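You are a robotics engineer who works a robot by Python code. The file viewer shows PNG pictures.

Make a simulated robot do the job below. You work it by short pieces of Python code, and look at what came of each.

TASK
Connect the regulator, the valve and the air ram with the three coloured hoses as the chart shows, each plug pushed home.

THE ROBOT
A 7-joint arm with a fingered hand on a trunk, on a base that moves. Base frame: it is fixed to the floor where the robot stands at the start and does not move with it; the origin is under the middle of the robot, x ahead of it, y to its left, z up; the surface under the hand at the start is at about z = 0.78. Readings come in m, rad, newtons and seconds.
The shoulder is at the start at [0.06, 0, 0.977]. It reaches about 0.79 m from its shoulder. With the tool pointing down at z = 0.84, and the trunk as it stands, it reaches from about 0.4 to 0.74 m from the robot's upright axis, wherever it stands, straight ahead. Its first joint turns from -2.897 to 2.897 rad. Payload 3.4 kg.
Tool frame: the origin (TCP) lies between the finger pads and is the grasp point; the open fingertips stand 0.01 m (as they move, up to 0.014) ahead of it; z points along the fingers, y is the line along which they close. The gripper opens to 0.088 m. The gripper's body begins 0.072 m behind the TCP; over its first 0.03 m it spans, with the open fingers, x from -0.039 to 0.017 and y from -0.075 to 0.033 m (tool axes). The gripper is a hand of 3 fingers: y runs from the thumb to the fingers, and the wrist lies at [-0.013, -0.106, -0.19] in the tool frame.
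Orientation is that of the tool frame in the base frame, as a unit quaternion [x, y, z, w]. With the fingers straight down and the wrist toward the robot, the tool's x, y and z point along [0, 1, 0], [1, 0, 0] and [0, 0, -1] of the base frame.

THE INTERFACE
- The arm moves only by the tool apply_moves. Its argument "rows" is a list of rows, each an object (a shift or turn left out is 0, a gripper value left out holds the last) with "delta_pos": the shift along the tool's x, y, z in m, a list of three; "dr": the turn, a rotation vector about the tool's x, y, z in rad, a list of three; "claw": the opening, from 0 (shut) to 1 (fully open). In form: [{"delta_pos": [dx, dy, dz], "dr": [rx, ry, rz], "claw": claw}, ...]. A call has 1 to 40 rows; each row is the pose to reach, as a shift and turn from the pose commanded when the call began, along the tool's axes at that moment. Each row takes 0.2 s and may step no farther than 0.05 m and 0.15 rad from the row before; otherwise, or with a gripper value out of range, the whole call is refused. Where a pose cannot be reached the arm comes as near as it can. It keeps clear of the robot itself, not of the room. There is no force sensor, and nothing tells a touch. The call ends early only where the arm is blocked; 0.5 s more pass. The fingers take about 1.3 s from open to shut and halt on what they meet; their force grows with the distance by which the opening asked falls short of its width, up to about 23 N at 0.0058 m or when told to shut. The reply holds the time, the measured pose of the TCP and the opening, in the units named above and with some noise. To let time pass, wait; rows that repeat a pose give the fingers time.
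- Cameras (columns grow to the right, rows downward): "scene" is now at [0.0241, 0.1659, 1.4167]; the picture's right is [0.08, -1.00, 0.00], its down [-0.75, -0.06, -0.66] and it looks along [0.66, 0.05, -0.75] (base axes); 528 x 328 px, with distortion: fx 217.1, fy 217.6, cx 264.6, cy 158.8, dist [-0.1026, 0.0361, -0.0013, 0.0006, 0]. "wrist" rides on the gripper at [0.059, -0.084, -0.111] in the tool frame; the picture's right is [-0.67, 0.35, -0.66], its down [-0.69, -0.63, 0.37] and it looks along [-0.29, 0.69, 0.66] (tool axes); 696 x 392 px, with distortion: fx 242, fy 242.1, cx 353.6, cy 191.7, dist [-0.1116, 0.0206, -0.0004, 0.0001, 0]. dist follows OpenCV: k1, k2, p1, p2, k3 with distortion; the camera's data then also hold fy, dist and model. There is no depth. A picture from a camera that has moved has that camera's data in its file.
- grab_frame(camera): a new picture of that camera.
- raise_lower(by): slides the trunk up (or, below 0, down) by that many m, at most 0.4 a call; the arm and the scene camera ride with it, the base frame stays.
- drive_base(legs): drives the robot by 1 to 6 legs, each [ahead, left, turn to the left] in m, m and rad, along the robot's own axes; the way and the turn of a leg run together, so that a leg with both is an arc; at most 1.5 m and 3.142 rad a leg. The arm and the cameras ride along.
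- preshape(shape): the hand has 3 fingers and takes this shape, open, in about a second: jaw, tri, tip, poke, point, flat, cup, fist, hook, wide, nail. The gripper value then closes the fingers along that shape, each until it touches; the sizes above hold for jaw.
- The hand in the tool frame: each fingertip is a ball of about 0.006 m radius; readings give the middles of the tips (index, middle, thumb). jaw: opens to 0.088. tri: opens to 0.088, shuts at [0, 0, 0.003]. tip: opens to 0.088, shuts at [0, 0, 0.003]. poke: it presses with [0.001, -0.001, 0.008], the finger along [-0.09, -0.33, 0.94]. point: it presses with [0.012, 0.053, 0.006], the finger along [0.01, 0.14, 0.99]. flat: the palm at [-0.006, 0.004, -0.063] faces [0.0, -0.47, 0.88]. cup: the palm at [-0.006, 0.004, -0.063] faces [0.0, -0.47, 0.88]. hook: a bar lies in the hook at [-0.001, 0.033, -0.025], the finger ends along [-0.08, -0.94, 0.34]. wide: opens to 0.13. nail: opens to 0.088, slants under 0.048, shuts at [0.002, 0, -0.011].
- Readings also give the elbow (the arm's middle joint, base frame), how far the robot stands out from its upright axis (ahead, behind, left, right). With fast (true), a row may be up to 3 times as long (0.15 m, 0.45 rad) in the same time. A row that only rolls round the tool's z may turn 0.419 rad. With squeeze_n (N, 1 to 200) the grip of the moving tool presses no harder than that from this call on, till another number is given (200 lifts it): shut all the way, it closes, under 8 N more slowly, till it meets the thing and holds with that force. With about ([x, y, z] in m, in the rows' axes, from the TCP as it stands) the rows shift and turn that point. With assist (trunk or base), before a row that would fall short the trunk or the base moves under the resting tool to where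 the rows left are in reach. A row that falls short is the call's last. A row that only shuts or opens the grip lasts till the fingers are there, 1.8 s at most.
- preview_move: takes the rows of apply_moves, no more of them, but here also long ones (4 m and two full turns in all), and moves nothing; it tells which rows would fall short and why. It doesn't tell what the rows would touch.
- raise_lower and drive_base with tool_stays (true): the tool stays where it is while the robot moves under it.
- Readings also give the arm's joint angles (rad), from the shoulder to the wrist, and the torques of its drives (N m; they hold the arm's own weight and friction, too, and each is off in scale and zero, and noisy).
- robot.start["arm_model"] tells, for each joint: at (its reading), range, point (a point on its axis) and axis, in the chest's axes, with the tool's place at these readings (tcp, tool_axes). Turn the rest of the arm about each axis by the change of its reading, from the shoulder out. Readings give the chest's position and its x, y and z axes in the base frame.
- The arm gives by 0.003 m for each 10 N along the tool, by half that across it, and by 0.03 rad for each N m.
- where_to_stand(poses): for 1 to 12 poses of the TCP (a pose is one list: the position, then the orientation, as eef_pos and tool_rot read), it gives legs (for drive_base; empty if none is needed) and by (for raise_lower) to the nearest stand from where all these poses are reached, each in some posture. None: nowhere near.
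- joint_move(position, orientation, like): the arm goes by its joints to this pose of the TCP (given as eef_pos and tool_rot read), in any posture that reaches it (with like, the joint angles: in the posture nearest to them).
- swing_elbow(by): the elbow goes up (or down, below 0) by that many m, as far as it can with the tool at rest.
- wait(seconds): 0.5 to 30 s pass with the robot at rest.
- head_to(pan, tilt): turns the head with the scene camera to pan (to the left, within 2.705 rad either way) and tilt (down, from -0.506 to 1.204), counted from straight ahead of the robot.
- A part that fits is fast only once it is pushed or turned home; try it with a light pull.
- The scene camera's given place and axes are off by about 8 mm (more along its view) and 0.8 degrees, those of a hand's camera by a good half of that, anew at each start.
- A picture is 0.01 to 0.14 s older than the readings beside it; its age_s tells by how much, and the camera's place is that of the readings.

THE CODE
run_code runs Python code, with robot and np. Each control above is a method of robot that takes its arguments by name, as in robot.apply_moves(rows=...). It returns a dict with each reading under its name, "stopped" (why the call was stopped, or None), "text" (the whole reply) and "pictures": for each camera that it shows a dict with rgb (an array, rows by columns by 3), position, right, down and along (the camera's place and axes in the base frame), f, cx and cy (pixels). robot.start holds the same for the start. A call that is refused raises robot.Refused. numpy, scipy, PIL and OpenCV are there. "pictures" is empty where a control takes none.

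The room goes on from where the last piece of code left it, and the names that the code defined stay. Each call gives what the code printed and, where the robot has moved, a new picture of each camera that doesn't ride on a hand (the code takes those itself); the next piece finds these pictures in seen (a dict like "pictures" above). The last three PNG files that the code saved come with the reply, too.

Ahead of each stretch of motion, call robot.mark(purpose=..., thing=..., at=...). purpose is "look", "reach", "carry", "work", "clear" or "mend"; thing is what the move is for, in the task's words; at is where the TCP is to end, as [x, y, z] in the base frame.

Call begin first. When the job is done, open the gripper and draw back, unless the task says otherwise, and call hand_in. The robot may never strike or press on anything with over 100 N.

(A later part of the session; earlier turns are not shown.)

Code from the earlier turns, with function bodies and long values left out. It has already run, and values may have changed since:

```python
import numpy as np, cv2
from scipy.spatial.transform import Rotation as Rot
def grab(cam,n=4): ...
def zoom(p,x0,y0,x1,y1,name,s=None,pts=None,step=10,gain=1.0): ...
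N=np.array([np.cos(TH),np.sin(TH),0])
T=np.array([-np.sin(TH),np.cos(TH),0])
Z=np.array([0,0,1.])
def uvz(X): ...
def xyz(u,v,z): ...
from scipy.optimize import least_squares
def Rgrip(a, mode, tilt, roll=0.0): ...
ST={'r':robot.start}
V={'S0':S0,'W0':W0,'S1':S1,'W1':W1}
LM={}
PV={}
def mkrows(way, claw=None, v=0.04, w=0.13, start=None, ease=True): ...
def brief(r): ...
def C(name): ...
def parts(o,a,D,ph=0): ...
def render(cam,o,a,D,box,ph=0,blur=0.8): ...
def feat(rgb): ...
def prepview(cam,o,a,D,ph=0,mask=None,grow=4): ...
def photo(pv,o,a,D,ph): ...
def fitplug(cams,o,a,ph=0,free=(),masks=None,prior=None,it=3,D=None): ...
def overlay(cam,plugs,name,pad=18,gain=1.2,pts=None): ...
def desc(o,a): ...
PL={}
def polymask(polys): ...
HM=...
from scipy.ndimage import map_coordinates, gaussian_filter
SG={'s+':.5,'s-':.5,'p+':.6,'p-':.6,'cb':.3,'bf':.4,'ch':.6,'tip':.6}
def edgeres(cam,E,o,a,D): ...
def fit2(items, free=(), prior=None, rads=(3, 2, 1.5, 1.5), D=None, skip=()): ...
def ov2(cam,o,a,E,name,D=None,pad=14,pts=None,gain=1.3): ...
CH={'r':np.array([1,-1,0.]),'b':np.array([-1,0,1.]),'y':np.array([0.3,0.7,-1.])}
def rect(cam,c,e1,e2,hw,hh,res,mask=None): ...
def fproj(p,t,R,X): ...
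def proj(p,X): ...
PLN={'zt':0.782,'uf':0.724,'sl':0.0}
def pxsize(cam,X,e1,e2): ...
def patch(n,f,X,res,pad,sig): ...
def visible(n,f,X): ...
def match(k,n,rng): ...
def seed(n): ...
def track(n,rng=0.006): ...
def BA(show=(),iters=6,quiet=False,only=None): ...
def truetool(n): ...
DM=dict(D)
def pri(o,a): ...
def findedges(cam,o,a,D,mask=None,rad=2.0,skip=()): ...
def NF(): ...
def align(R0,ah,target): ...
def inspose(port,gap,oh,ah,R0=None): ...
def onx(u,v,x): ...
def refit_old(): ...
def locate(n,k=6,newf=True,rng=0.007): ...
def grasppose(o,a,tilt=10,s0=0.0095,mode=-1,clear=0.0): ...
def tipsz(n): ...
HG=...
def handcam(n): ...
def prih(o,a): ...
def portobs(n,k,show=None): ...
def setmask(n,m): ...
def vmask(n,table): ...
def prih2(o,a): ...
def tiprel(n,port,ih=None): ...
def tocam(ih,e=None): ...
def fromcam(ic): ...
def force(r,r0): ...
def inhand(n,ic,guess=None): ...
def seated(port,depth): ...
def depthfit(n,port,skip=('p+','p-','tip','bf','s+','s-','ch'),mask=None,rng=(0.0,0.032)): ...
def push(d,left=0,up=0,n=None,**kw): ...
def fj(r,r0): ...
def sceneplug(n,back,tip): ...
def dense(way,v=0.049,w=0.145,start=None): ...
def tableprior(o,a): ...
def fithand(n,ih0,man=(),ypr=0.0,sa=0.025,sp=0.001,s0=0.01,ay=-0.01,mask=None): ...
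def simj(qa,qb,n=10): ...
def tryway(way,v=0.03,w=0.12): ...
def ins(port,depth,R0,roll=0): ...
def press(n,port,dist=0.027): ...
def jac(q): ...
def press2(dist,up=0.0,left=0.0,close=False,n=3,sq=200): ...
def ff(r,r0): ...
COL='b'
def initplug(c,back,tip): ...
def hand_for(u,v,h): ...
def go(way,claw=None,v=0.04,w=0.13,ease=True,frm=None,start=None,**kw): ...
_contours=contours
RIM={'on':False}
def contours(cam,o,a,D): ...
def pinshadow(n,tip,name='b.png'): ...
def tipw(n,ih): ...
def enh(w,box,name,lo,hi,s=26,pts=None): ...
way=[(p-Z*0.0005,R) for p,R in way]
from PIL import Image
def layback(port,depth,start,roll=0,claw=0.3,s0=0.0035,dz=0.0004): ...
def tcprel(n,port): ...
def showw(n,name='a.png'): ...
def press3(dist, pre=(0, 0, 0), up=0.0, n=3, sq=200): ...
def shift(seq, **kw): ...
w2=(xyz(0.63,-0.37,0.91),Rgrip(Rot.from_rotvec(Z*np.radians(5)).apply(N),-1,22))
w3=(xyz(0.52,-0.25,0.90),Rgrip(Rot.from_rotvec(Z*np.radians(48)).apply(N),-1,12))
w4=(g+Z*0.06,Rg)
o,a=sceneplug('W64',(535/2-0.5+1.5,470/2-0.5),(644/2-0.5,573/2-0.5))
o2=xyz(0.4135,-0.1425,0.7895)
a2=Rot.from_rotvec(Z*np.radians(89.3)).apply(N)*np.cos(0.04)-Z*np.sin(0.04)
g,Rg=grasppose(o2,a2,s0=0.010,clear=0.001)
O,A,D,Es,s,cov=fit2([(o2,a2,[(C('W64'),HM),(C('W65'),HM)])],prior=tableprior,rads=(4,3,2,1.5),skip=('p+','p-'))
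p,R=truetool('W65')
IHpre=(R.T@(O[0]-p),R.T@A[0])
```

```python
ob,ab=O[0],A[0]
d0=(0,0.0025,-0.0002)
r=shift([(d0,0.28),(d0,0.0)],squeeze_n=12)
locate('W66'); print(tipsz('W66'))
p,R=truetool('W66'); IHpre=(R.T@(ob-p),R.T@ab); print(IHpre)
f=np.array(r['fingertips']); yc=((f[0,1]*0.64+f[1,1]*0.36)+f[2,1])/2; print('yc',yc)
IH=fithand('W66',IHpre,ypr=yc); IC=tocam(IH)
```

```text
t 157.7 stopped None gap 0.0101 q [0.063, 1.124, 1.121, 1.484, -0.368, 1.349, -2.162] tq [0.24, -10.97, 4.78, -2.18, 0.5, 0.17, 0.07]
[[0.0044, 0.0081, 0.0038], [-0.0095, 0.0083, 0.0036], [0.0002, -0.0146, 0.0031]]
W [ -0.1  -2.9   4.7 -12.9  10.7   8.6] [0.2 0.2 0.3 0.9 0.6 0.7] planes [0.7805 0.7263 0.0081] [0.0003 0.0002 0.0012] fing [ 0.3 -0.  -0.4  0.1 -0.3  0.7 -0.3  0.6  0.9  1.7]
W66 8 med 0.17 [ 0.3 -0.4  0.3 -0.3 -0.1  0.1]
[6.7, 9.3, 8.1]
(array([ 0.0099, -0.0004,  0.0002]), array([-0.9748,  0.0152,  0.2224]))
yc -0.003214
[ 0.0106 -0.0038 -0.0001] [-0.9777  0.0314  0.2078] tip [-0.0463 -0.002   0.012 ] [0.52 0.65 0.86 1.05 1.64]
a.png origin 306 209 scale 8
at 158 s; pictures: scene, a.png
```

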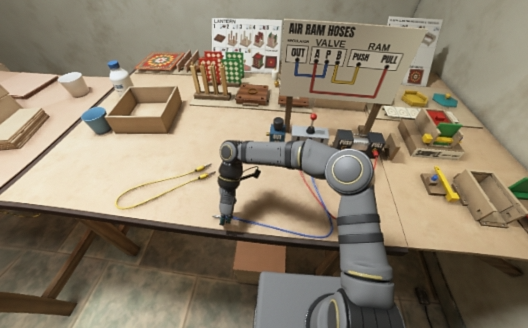

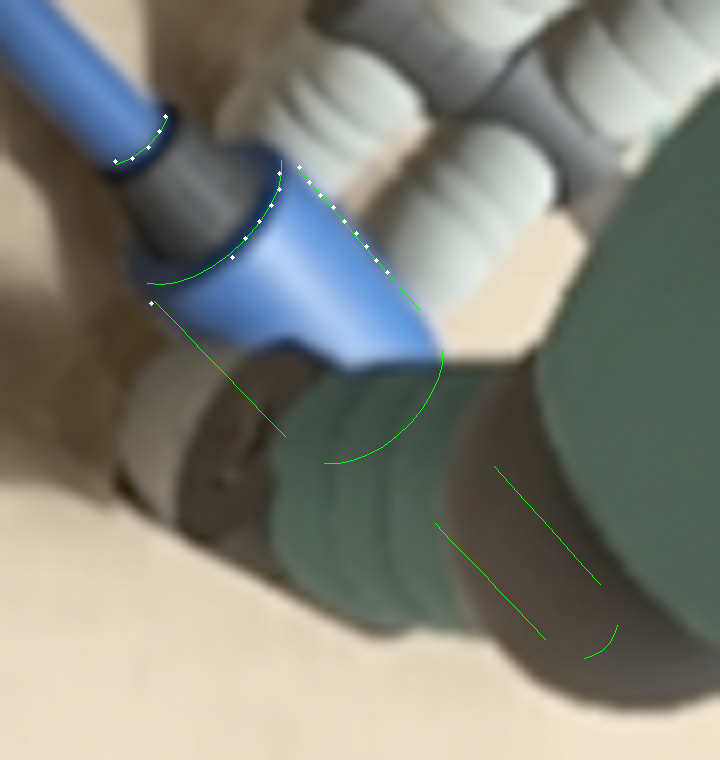

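```python
ST['thing']='blue hose plug to regulator port OUT'
p0,R0=truetool('W66'); pe,Re=inspose('OUT',0.033,*IH,R0=Rgrip(N,-1,11)); print(uvz(pe))
yaw=lambda d:Rot.from_rotvec(Z*np.radians(d)).apply(N)
wl=[(p0+Z*0.002,R0),(p0+Z*0.005,R0),(p0+Z*0.012+N*0.001,R0)]
wc=[(p0+Z*0.035+N*0.025,Rgrip(yaw(82),-1,10)),(xyz(0.53,-0.17,0.842),Rgrip(yaw(50),-1,10)),(xyz(0.60,-0.235,0.838),Rgrip(yaw(16),-1,11)),(pe,Re)]
def liftcarry(wl,wc,start,v=0.03,w=0.11):
    p0,R0=start; f=lambda x:list(map(float,x))
    rows=[{'delta_pos':f(R0.T@(p-p0))} for p,R in wl]
    for r_ in mkrows(wc,None,v,w,start=wl[-1]):
        rows.append({'delta_pos':f(np.array(r_['delta_pos'])+R0.T@(wl[-1][0]-p0)),'dr':r_['dr']})
    t=robot.preview_move(rows=rows)['text']; print(len(rows),t.split('\n')[0])
    if not t.startswith('every'): raise RuntimeError(t)
    robot.mark(purpose='carry',thing=ST['thing'],at=f(wc[-1][0]))
    r=robot.apply_moves(rows=rows); ST['r']=r; brief(r); print(r['fingertips']); ST['tgt']=wc[-1]; return r
r=liftcarry(wl,wc,(p0,R0))
locate('W67'); showw('W67','b.png'); portobs('W67','OUT'); zoom(V['W67'],300,200,420,330,'a.png',gain=1.3)
```

```text
[ 0.6467 -0.2638  0.8326]
18 every row is in reach
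t 162.0 stopped None gap 0.0086 q [0.463, 0.925, 0.939, 1.431, -0.138, 0.724, -1.403] tq [0.39, -12.2, 4.21, -3.25, 0.4, -0.26, 0.05]
[[0.0061, 0.0067, 0.0044], [-0.0095, 0.0083, 0.0036], [0.0005, -0.0144, 0.0021]]
W [ -0.1  -2.9   4.6 -13.   10.6   8.6] [0.2 0.2 0.2 0.9 0.6 0.7] planes [0.7805 0.7262 0.0083] [0.0003 0.0002 0.0012] fing [ 0.3 -0.  -0.4  0.1 -0.3  0.7 -0.3  0.6  0.9  1.7]
W67 28 med 0.13 [ 0.  -0.4 -0.5 -2.2 -1.1 -1.8]
true tool [ 0.6501 -0.2633  0.8317] err mm [ 3.4  0.4 -1. ] deg [ 0.03 -0.07  0.25]
W67 OUT offset right/down mm [ 0.43 -0.43]
a.png origin 300 200 scale 7
at 162 s; pictures: scene, b.png, a.png
```

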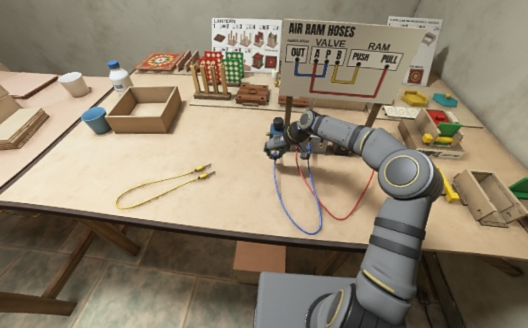

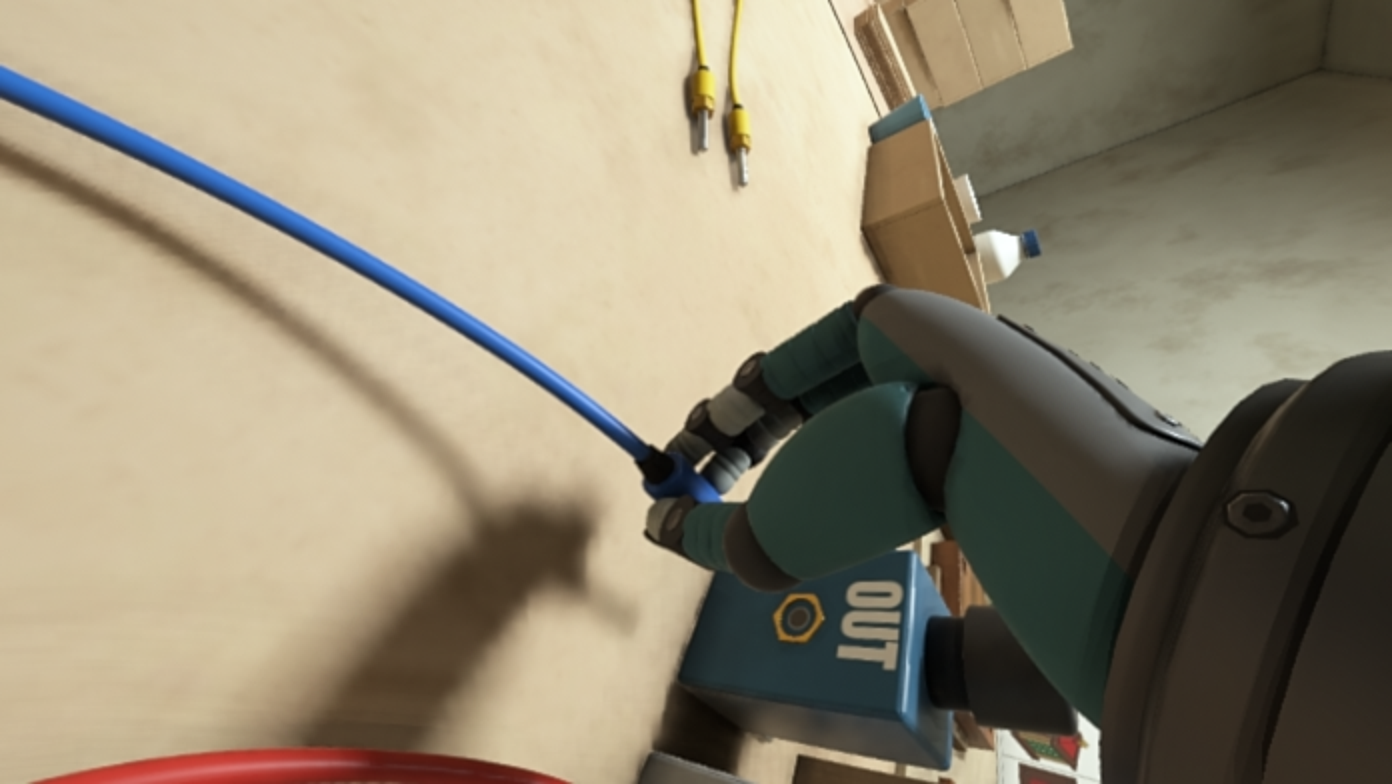

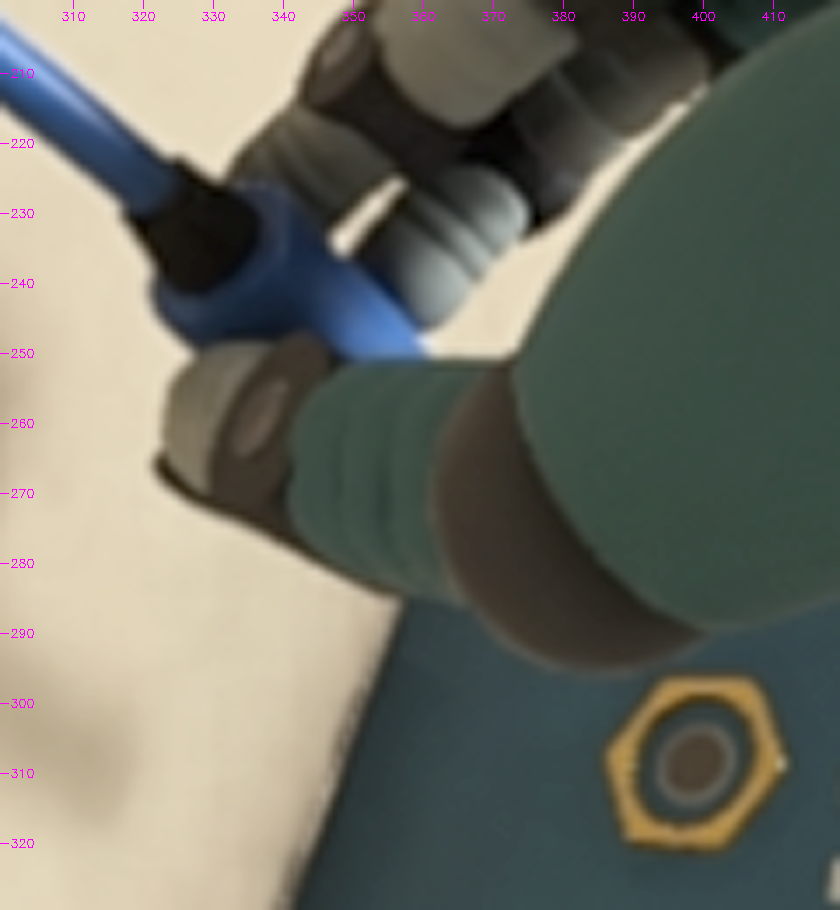

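```python
RIM['on']=False
BA(only=['W67'],iters=4)
f=np.array(r['fingertips']); yc=((f[0,1]*0.64+f[1,1]*0.36)+f[2,1])/2; print('yc',yc)
IH0=fromcam(IC); print(IH0)
IHa=fithand('W67',IH0,ypr=yc,ay=0.0,sa=0.05)
tip=tiprel('W67','OUT',IHa); pinshadow('W67',tip)
```

```text
W [ -0.   -2.9   4.6 -12.9  10.6   8.6] [0.2 0.2 0.2 0.9 0.6 0.7] planes [0.7805 0.7263 0.0085] [0.0003 0.0002 0.0011] fing [ 0.3 -0.  -0.4  0.1 -0.3  0.7 -0.3  0.6  0.9  1.7]
W67 29 med 0.13 [ 0.  -0.3 -0.7 -1.9 -0.7 -1.6]
yc -0.003562
(array([ 0.0106, -0.0039, -0.0001]), array([-0.9777,  0.0315,  0.2078]))
[ 0.0099 -0.0038  0.0004] [-0.9911  0.0318  0.1295] tip [-0.0478 -0.002   0.008 ] [0.8  0.81 1.05 1.98 3.15]
a.png origin 305 210 scale 8
tip - port (in,left,up) mm [-29.2   0.9   3.1] axis yaw,pitch deg [0.3 4.6]
W67 tip [ 0.6984 -0.2669  0.8337] shadow offset mm [-22.9, -23.0, -22.3, -21.5] ratio -0.419
at 162 s; pictures: a.png, b.png
```

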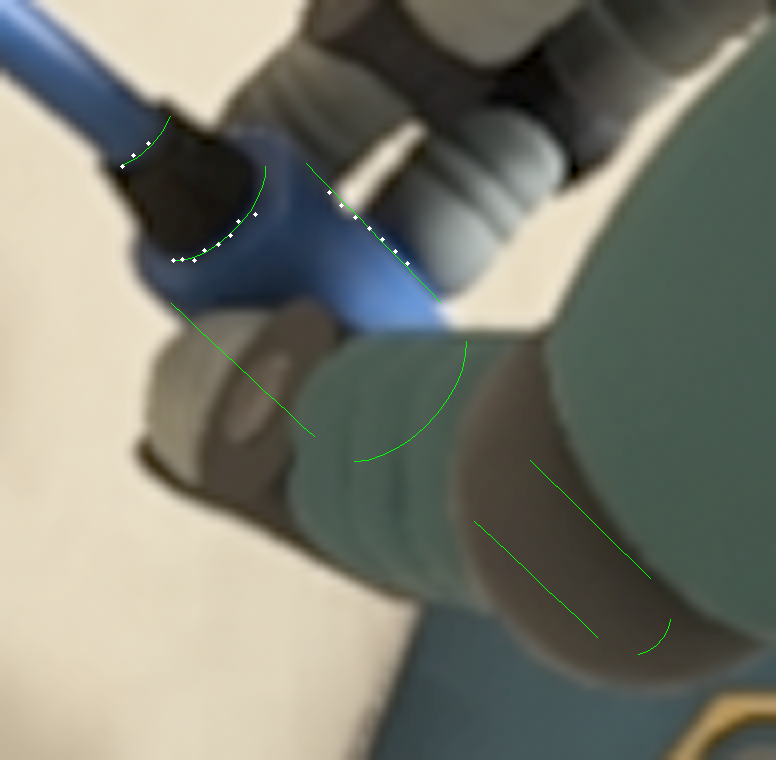

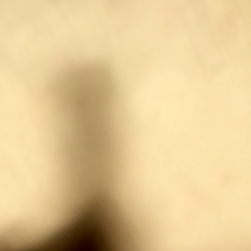

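```python
S=grab('scene',16); V['S8']=S; PV['S8']=PV['S1'].copy()
zoom(S,255,120,305,175,'b.png',step=5,gain=1.4,pts=np.array([proj(C('S8'),tip),proj(C('S8'),LM['OUT'])]))
w=grab('wrist',16); V['W67']['rgb']=w['rgb']
names=[n for n in V if n[0]=='W' and 48<=int(''.join(ch for ch in n[1:] if ch.isdigit()) or 0)<=54]+['W66','W67']; print(names)
ims=[]
for n in names:
    im=cv2.resize(V[n]['rgb'][212:302,310:400],None,fx=4,fy=4,interpolation=cv2.INTER_CUBIC); im=(255*(im/255.)**(1/1.4)).astype(np.uint8).copy(); cv2.putText(im,n,(5,20),0,.7,(255,0,255),2); ims.append(im)
while len(ims)%4: ims.append(np.zeros_like(ims[0]))
Image.fromarray(np.vstack([np.hstack(ims[i:i+4]) for i in range(0,len(ims),4)])).save('a.png')
```

```text
b.png origin 255 120 scale 18
['W48', 'W49', 'W50', 'W51', 'W52', 'W53', 'W54', 'W66', 'W67']
at 162 s; pictures: b.png, a.png
```

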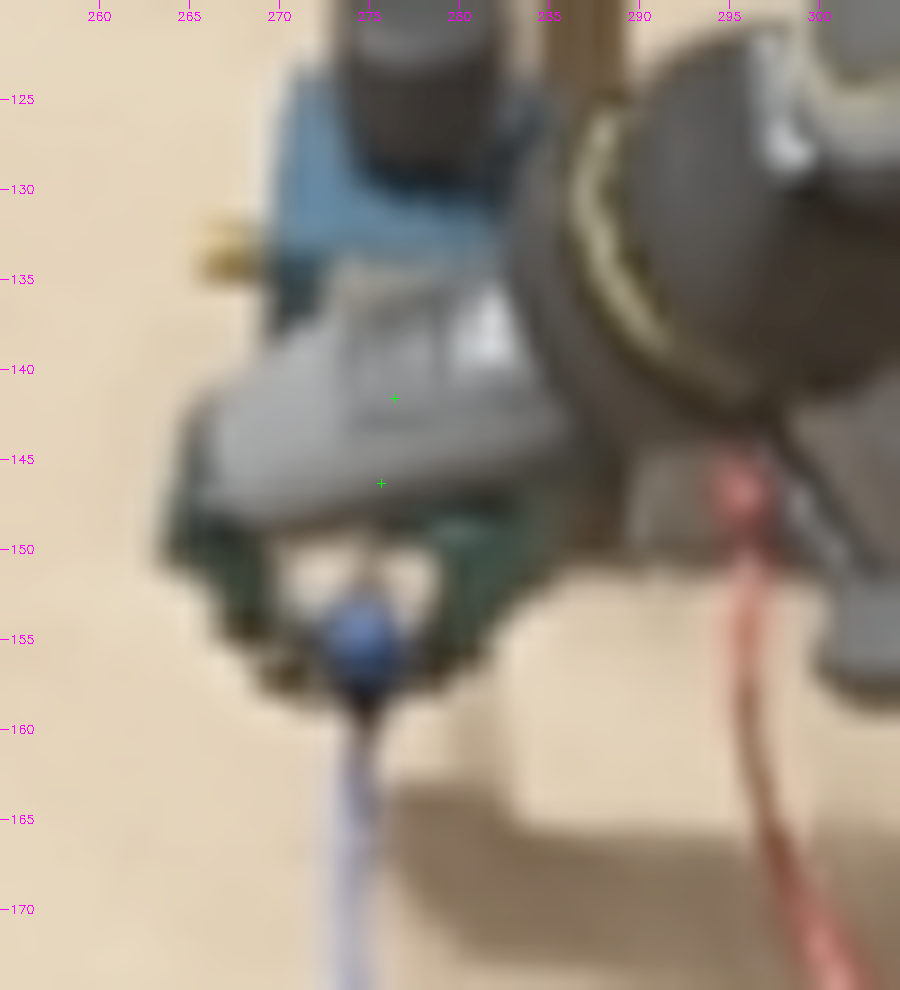

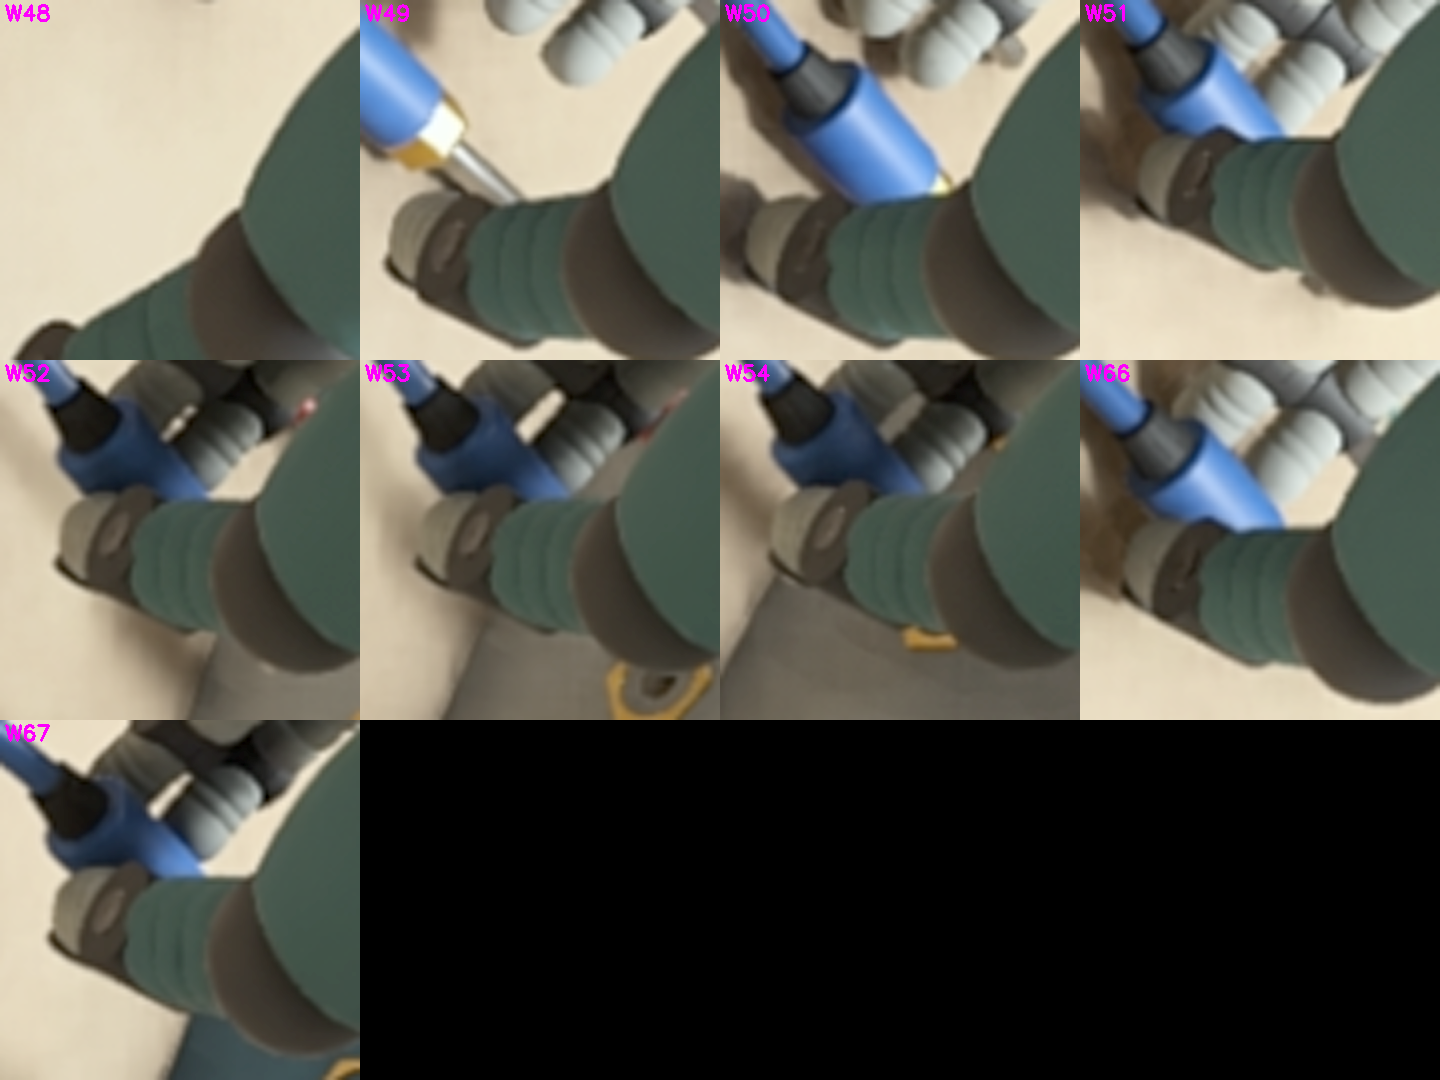

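```python
print(SG)
ims=[]
for n in ('W52','W67'):
    im=cv2.resize(V[n]['rgb'][208:262,308:370],None,fx=12,fy=12,interpolation=cv2.INTER_CUBIC); ims.append((255*(im/255.)**(1/1.6)).astype(np.uint8))
Image.fromarray(np.hstack(ims)).save('a.png')
ims=[]
for n in ('W63','W62','W67'):
    im,_=rect(C(n),xyz(0.68,-0.39,PLN['zt']),-T,-N,0.05,0.05,0.0002); ims.append(np.clip(im,0,255).astype(np.uint8))
Image.fromarray(np.hstack(ims)).save('b.png')
print(V['W52']['r']['fingertips'])
```

```text
{'s+': 0.5, 's-': 0.5, 'p+': 0.6, 'p-': 0.6, 'cb': 0.3, 'bf': 0.4, 'ch': 0.6, 'tip': 0.6}
[[0.0042, 0.0105, 0.0031], [-0.0097, 0.0105, 0.0039], [-0.0002, -0.0117, 0.0033]]
at 162 s; pictures: a.png, b.png
```

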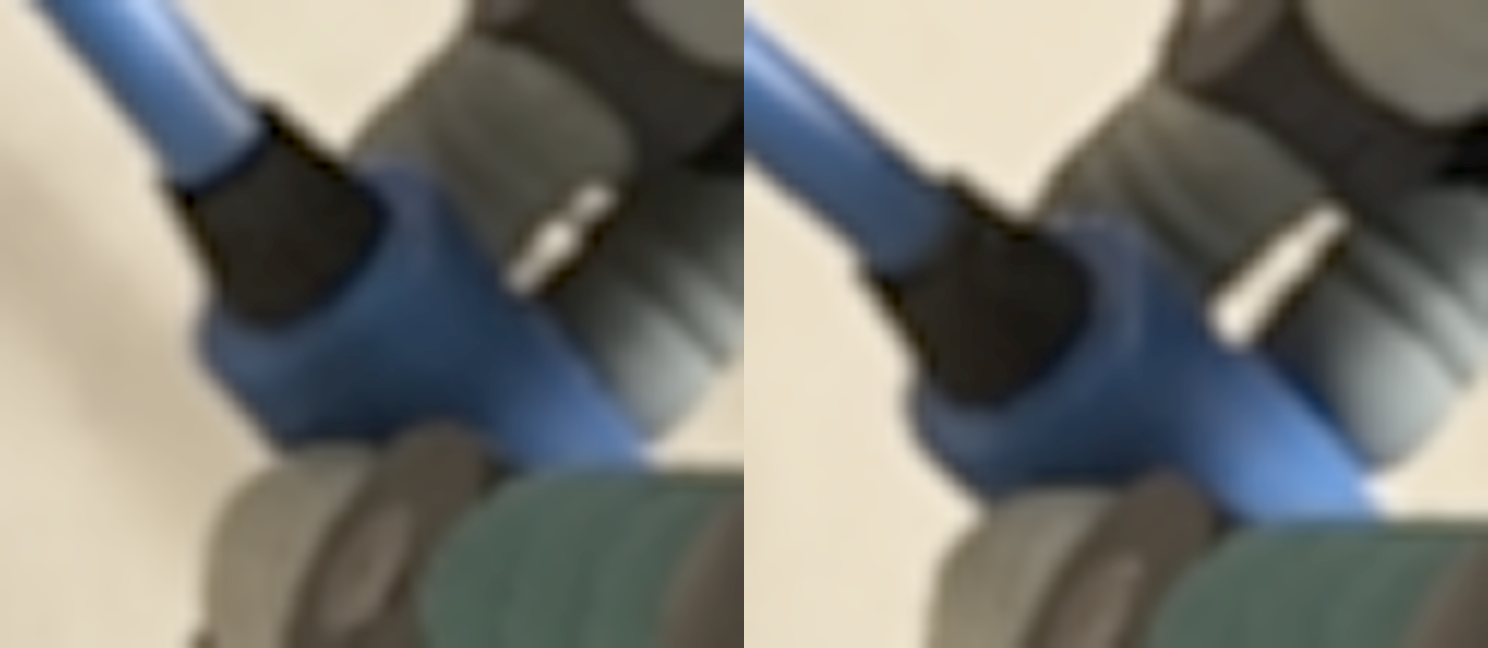

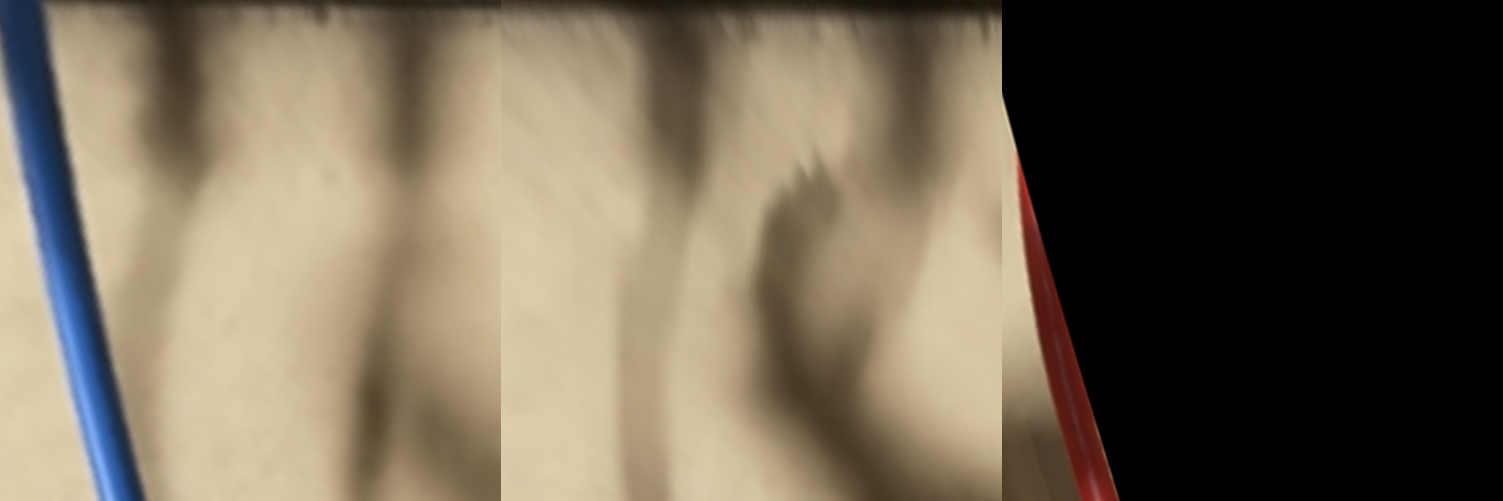

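```python
pw,Rw=way[-1]; a52=Rw.T@NF(); tip52=Rw.T@(LM['P']+NF()*0.0185-pw); o52=tip52-a52*DM['L']; print('ref',o52,a52,tip52)
def sil(cam,o,a,D=DM):
    out=_contours(cam,o,a,D); c=np.array(cam['position'])-o; n=c-a*(c@a); dist=np.linalg.norm(n); n/=dist; b=np.cross(a,n); res={k:out[k] for k in('s+','s-','cb','ch')}
    ss=np.linspace(-D['lc']+0.001,-0.003,6); rr=np.interp(ss,[-D['lc'],0],[0.0037,D['rc1']]); k=(D['rc1']-0.0037)/D['lc']
    for nm,sg in (('k+',1),('k-',-1)):
        ca=(rr+k*(c@a-ss))/dist; res[nm]=o+np.outer(ss,a)+rr[:,None]*(np.outer(ca,n)+sg*np.outer(np.sqrt(1-ca*ca),b))
        t=np.radians(np.linspace(85,125,5))*sg; res['r'+nm[1]]=o+0.0072*(np.outer(np.cos(t),n)+np.outer(np.sin(t),b))
    return res
def siledges(cam,o,a,rad=2.0):
    g=[gaussian_filter(cam['rgb'][...,i].astype(float),0.5) for i in range(3)]; E=[]; ts=np.arange(-rad-2,rad+2.01,0.1); ax=proj(cam,[o,o+a*0.05]); ad=(ax[1]-ax[0])/np.linalg.norm(ax[1]-ax[0])
    for k,X in sil(cam,o,a).items():
        uv=proj(cam,X); tg=np.gradient(uv,axis=0); nr=np.c_[-tg[:,1],tg[:,0]]; nr/=np.linalg.norm(nr,axis=1)[:,None]; m=len(uv)//2
        nr*=np.sign(nr[m]@(uv[m]-ax[0]-ad*((uv[m]-ax[0])@ad))) if k[1] in '+-' else np.sign(nr[m]@ad)
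        for i in range(len(uv)):
            P=uv[i]+np.outer(ts,nr[i]); pr=np.array([map_coordinates(x[200:320,300:420],[P[:,1]-200,P[:,0]-300],order=3,mode='nearest') for x in g]); dg=pr[:,10:]-pr[:,:-10]; tt=ts[5:-5]; ok=abs(tt)<=rad
            if k[1] in '+-':
                gr=dg[0]; j=np.argmax(np.where(ok,gr,-1e9))
                if gr[j]>35 and pr[0,j+5:j+25].max()>185 and abs(tt[j])<rad-0.05: E.append((k,'t',i,uv[i]+nr[i]*tt[j],nr[i])); continue
            if k[0] in 'kr': continue
            if not HG[int(round(uv[i,1])),int(round(uv[i,0]))]: continue
            gr=CH[COL]@dg*(1 if k=='cb' else -1); j=np.argmax(np.where(ok,gr,-1e9))
            if gr[j]>8 and abs(tt[j])<rad-0.05: E.append((k,'c',i,uv[i]+nr[i]*tt[j],nr[i]))
    return E
def silres(cam,E,o,a):
    cs={k:proj(cam,X) for k,X in sil(cam,o,a).items()}; return np.array([(p-cs[k][i])@n for k,t,i,p,n in E])
def showsil(cam,o,a,E):
    x0,y0,s=308,208,8; im=cv2.resize(cam['rgb'][y0:y0+90,x0:x0+90],None,fx=s,fy=s,interpolation=cv2.INTER_CUBIC); im=(255*(im/255.)**(1/1.6)).astype(np.uint8)
    cs=_contours(cam,o,a,DM); cs.update(sil(cam,o,a))
    for X in cs.values(): cv2.polylines(im,[((proj(cam,X)-[x0,y0]+.5)*s).astype(np.int32)],False,(0,255,0),1)
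    for k,t,i,p,n in E: cv2.circle(im,tuple(map(int,(p-[x0,y0]+.5)*s)),2,(255,255,255) if t=='c' else (255,0,0),-1)
    return im
c52=handcam('W52'); E52=siledges(c52,o52,a52); r52=silres(c52,E52,o52,a52); BI={}
for e,x in zip(E52,r52): BI.setdefault(e[:2],[]).append(round(x,2))
print(BI)
c67=handcam('W67'); E67=siledges(c67,*IHa); r67=silres(c67,E67,*IHa); B2={}
for e,x in zip(E67,r67): B2.setdefault(e[:2],[]).append(round(x,2))
print(B2)
Image.fromarray(np.hstack([showsil(c52,o52,a52,E52),showsil(c67,*IHa,E67)])).save('a.png')
```

```text
ref [ 0.0108 -0.0004 -0.0008] [-0.9811 -0.0385  0.1898] [-0.0463 -0.0026  0.0102]
{('s+', 'c'): [np.float64(0.3), np.float64(0.4)], ('s-', 'c'): [np.float64(0.0), np.float64(-0.1), np.float64(0.1), np.float64(0.6), np.float64(0.9), np.float64(0.6), np.float64(0.8), np.float64(0.8), np.float64(0.8)], ('cb', 'c'): [np.float64(-0.8), np.float64(-0.5), np.float64(-0.4), np.float64(-0.6), np.float64(-0.2), np.float64(-0.4), np.float64(-0.3), np.float64(-0.2), np.float64(-0.1), np.float64(-0.1)], ('ch', 'c'): [np.float64(-0.1), np.float64(-0.1), np.float64(-0.1), np.float64(-0.1)], ('k+', 't'): [np.float64(-0.3), np.float64(-0.2), np.float64(-0.1), np.float64(-0.1), np.float64(0.1), np.float64(0.2)], ('r+', 't'): [np.float64(-0.4), np.float64(-0.4)], ('k-', 't'): [np.float64(-0.8), np.float64(-0.7), np.float64(-0.6), np.float64(-0.6)]}
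{('s+', 't'): [np.float64(1.0), np.float64(0.9)], ('s-', 'c'): [np.float64(-0.3), np.float64(-0.3), np.float64(0.2), np.float64(0.3), np.float64(0.4), np.float64(0.4)], ('s-', 't'): [np.float64(-0.2)], ('cb', 'c'): [np.float64(0.1), np.float64(-0.3), np.float64(-0.3), np.float64(0.0), np.float64(-0.2), np.float64(-0.2), np.float64(-0.1)], ('ch', 'c'): [np.float64(-0.4), np.float64(-0.2), np.float64(-0.1)], ('k+', 't'): [np.float64(0.1), np.float64(0.2), np.float64(0.3), np.float64(0.3), np.float64(0.5), np.float64(0.8)], ('r+', 't'): [np.float64(0.5), np.float64(0.3), np.float64(0.3), np.float64(0.6), np.float64(0.7)], ('k-', 't'): [np.float64(-1.0), np.float64(-1.0), np.float64(-0.9)]}
at 162 s; pictures: a.png
```

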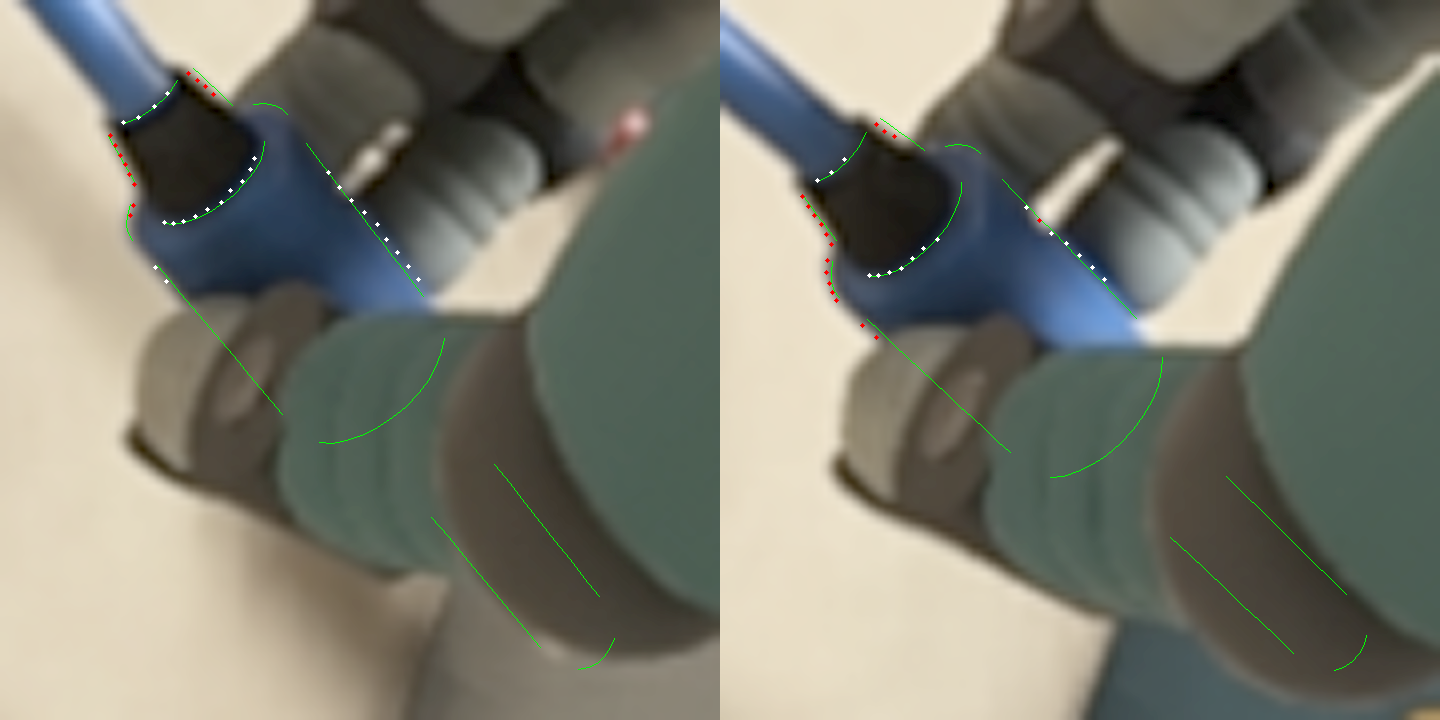

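```python
BIAS={(e[0],e[2]):x for e,x in zip(E52,r52)}; BM={}
for e,x in zip(E52,r52): BM.setdefault(e[0],[]).append(x)
BM={k:np.mean(v) for k,v in BM.items()}; BM.setdefault('r-',-0.4)
def shadowv(n,tip,dus=(-0.016,-0.012,-0.008)):
    c0=uvz(tip); cen=xyz(c0[0]-0.012,c0[1]-0.03,PLN['zt']); res=0.0002
    im,_=rect(C(n),cen,-T,-N,0.025,0.025,res); g=im.mean(-1); out=[]
    for du in dus:
        j=int(125-(du+0.012)/res); pr=gaussian_filter(g[j-10:j+10].mean(0),3); x=np.arange(len(pr))
        f=lambda q:(q[0]+q[1]*(x-125)-q[2]*np.exp(-0.5*((x-q[3])/q[4])**2)-pr)[40:-40]
        q=least_squares(f,[pr.max(),0,20,40+np.argmin(pr[40:-40]),18]).x; out.append(c0[1]-0.03-(q[3]-125)*res)
    return c0[0]+np.mean(dus),np.mean(out)
ratio=lambda v:-0.57+(v+0.3927)*0.53
def jointfit(n,ih0,z0=0.0022,useshadow=True,sz=0.001):
    c=handcam(n); p,R=truetool(n); f=np.array(V[n]['r']['fingertips']); yc=((f[0,1]*0.64+f[1,1]*0.36)+f[2,1])/2; o,a=ih0
    if useshadow: us,vs=shadowv(n,p+R@(o+a*DM['L']))
    for rad in (2.5,1.8):
        E=siledges(c,o,a,rad); b=np.array([BIAS.get((e[0],e[2]),BM[e[0]]) for e in E])
        def un(x):
            aa=a+np.array([0,x[3],x[4]])*0.02; return o+x[:3]*1e-3,aa/np.linalg.norm(aa)
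        def F(x):
            oo,aa=un(x); m=oo+aa*0.01; rs=[(silres(c,E,oo,aa)-b)/0.35,[(m[1]-yc)/0.0007,(m[2]-z0)/sz,(aa[2]-0.2)/0.06,(aa[1]-(f[1,1]-f[0,1])/0.0145*0.7)/0.06]]
            if useshadow:
                ow,aw=uvz(p+R@oo),uvz(R@aa); q=ow+aw*(us-ow[0])/aw[0]; rs.append([(q[1]+ratio(q[1])*(q[2]-PLN['zt'])-vs)/0.0006])
            return np.concatenate(rs)
        s=least_squares(F,np.zeros(5),loss='soft_l1'); o,a=un(s.x)
    print(o,a,'tip',o+a*DM['L'],'sd',np.sqrt(np.diag(np.linalg.inv(s.jac.T@s.jac))).round(2),'priors',s.fun[len(E):].round(1),'rms',np.sqrt(np.mean(s.fun[:len(E)]**2)).round(2)); Image.fromarray(showsil(c,o,a,E)).save('a.png'); return o,a
_uvz=uvz
t=jointfit('W67',IHa,useshadow=False); tiprel('W67','OUT',t)
IH=jointfit('W67',IHa); tip=tiprel('W67','OUT'); IC=tocam(IH)
```

```text
[ 0.0106 -0.0046 -0.0004] [-0.982   0.0607  0.1787] tip [-0.0465 -0.0011  0.01  ] sd [0.3  0.45 0.66 0.83 0.98] priors [-0.6 -0.8 -0.4 -0.3] rms 0.8
tip - port (in,left,up) mm [-30.    1.8   0.8] axis yaw,pitch deg [2.  1.7]
[ 0.0105 -0.0043  0.0001] [-0.9774  0.0777  0.1965] tip [-0.0464  0.0002  0.0115] sd [0.27 0.36 0.53 0.54 0.76] priors [ 0.1 -0.1 -0.1  0.  -0.7] rms 0.9
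tip - port (in,left,up) mm [-29.8   3.1  -0.7] axis yaw,pitch deg [2.9 0.7]
at 162 s; pictures: a.png
```

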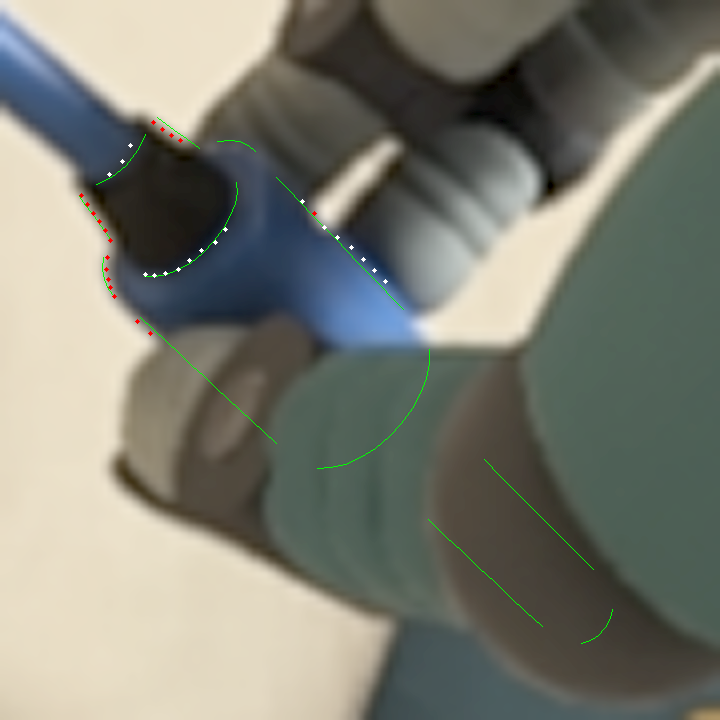

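```python
R0=Rgrip(N,-1,11); tg=inspose('OUT',0.005,*IH,R0=R0)
robot.mark(purpose='carry',thing=ST['thing'],at=list(map(float,tg[0])))
r=go([tg],v=0.009,w=0.04,frm='W67')
locate('W68',k=10); 
t=jointfit('W68',IH,useshadow=False); tiprel('W68','OUT',t); tip=tiprel('W68','OUT'); pinshadow('W68',tip,'c.png')
zoom(V['W68'],290,200,420,340,'b.png',gain=1.3,pts=np.array([proj(C('W68'),LM['OUT']),proj(C('W68'),tip)]))
```

```text
t 163.1 stopped None gap 0.0086 q [0.398, 0.965, 0.895, 1.302, -0.148, 0.764, -1.36] tq [0.34, -12.12, 4.01, -3.69, 0.43, -0.28, 0.08]
3 rows; tips [[0.0061, 0.0067, 0.0044], [-0.0095, 0.0083, 0.0036], [0.0005, -0.0144, 0.0021]]
W [ -0.   -2.9   4.6 -12.8  10.5   8.6] [0.2 0.2 0.2 0.9 0.6 0.7] planes [0.7805 0.7263 0.0084] [0.0003 0.0002 0.0011] fing [ 0.2 -0.  -0.5  0.1 -0.3  0.7 -0.3  0.6  0.9  1.7]
W68 28 med 0.08 [ 0.7  0.4  0.1 -0.7 -0.1  1.5]
true tool [ 0.6729 -0.2648  0.8338] err mm [-2.2 -0.8  1. ] deg [-0.09 -0.2   0.1 ]
[ 0.0104 -0.0044  0.0001] [-0.9833  0.0452  0.1764] tip [-0.0468 -0.0017  0.0103] sd [0.27 0.39 0.58 0.82 0.98] priors [-0.5 -0.4 -0.4 -0.5] rms 0.77
tip - port (in,left,up) mm [-7.1 -2.7  2.4] axis yaw,pitch deg [-1.8  1.4]
tip - port (in,left,up) mm [-7.1 -0.7  1.2] axis yaw,pitch deg [0.1 0.2]
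W68 tip [ 0.7205 -0.2686  0.8318] shadow offset mm [-25.6, -25.3, -25.2, -25.1] ratio -0.492
b.png origin 290 200 scale 7
at 163 s; pictures: scene, a.png, c.png, b.png
```

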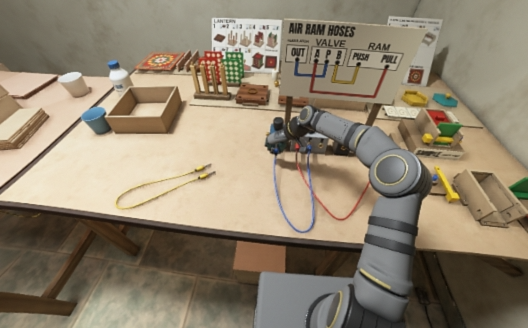

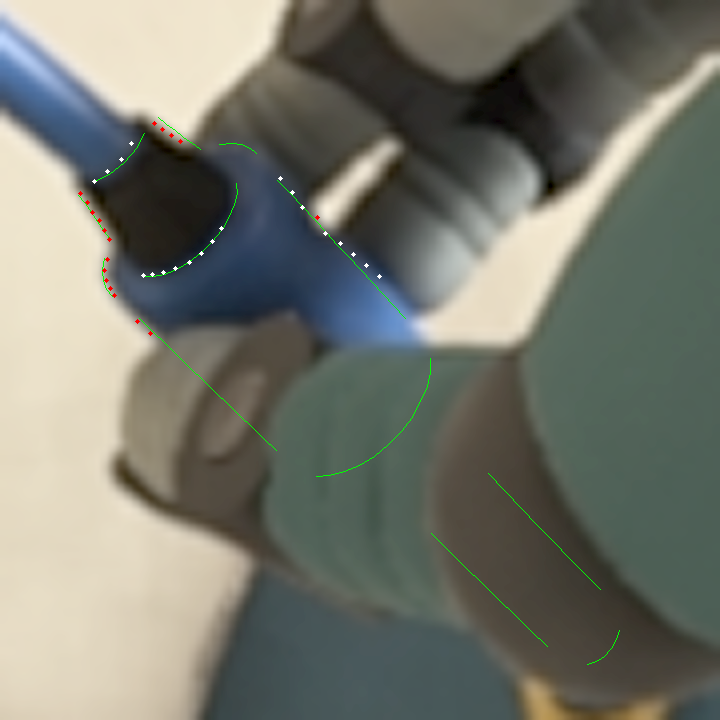

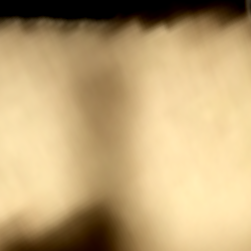

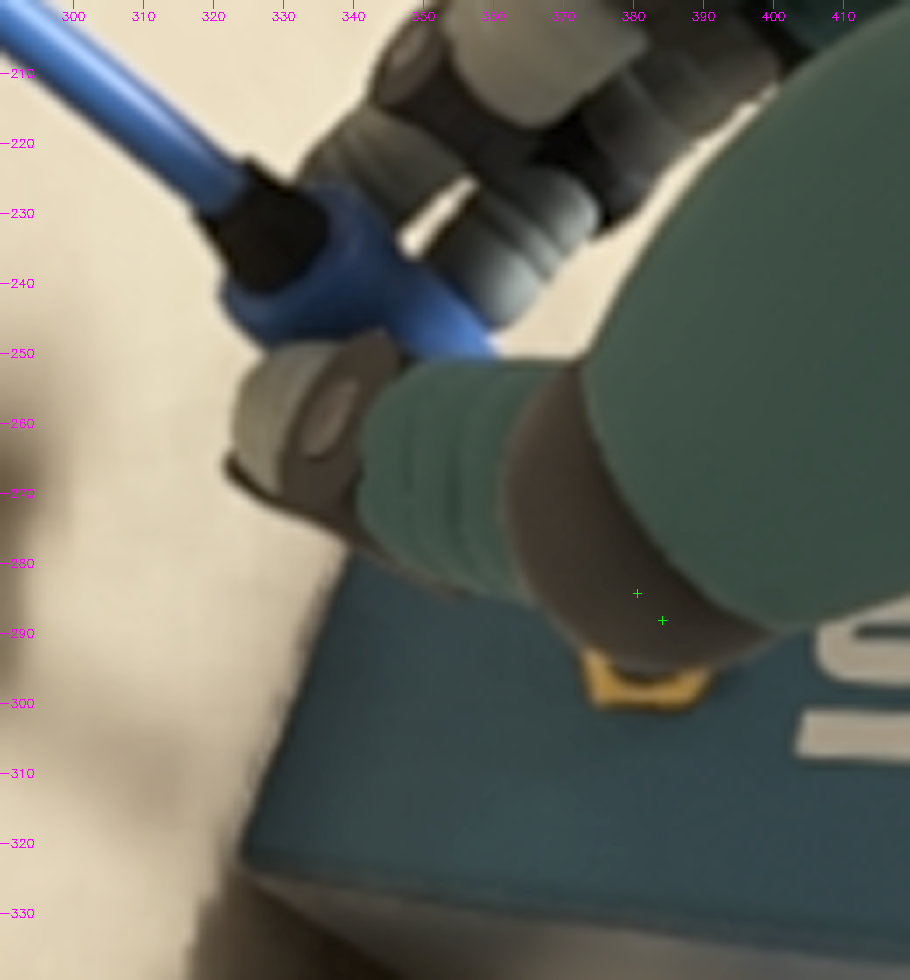

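```python
t=jointfit('W68',IH); tiprel('W68','OUT',t)
a_=(t[1]+IH[1]); a_/=np.linalg.norm(a_); IH=((t[0]+IH[0])/2,a_); tiprel('W68','OUT')
way=[ins('OUT',-0.002,R0),ins('OUT',0.006,R0),ins('OUT',0.0195,R0)]
robot.mark(purpose='work',thing=ST['thing'],at=list(map(float,way[-1][0])))
r0=ST['r']; r=go(way,v=0.005,ease=False,frm='W68'); ff(r,r0)
locate('W69'); tiprel('W69','OUT'); t=jointfit('W69',IH,useshadow=False); tiprel('W69','OUT',t); d=depthfit('W69','OUT',mask=HG)
zoom(V['W69'],290,200,420,340,'b.png',gain=1.3,pts=np.array([proj(C('W69'),LM['OUT'])]))
```

```text
[ 0.0103 -0.0041  0.0005] [-0.9785  0.0642  0.196 ] tip [-0.0466 -0.0003  0.0119] sd [0.27 0.36 0.54 0.65 0.86] priors [ 0.2  0.3 -0.1 -0.2 -1.1] rms 0.91
tip - port (in,left,up) mm [-6.8 -1.3  0.9] axis yaw,pitch deg [-0.7  0.2]
tip - port (in,left,up) mm [-7. -1.  1.] axis yaw,pitch deg [-0.3  0.2]
t 164.8 stopped None gap 0.0085 q [0.307, 1.054, 0.862, 1.094, -0.166, 0.867, -1.365] tq [0.81, -14.34, 3.92, -5.17, 0.3, -1.4, -0.06]
6 rows; tips [[0.0019, 0.005, 0.0034], [-0.0098, 0.0077, 0.0024], [0.0033, -0.0138, 0.0019]]
F (in,left,up) [4.4 0.4 1.2]
W [ -0.   -2.8   4.6 -12.7  10.5   8.5] [0.2 0.2 0.2 0.9 0.6 0.7] planes [0.7805 0.7263 0.0083] [0.0003 0.0002 0.0011] fing [ 0.2 -0.  -0.5  0.1 -0.4  0.7 -0.3  0.6  0.9  1.7]
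W69 26 med 0.09 [ 0.7  0.2 -0.6 -0.5  0.1  1.8]
true tool [ 0.6979 -0.264   0.8337] err mm [-1.4  0.3  0.8] deg [-0.25  0.34 -0.23]
tip - port (in,left,up) mm [18.1  0.1  0.5] axis yaw,pitch deg [-0.2 -0.3]
[ 0.0131 -0.0038 -0.001 ] [-0.9821  0.0373  0.1847] tip [-0.0441 -0.0016  0.0097] sd [0.39 0.8  1.12 2.23 2.92] priors [ 0.7 -1.4 -0.3 -1.6] rms 2.49
tip - port (in,left,up) mm [15.2 -1.3  2. ] axis yaw,pitch deg [-2.2  0.4]
W69 OUT edges 7 depth mm 14.0 rear off axis mm 2.0
b.png origin 290 200 scale 7
at 165 s; pictures: scene, a.png, b.png
```

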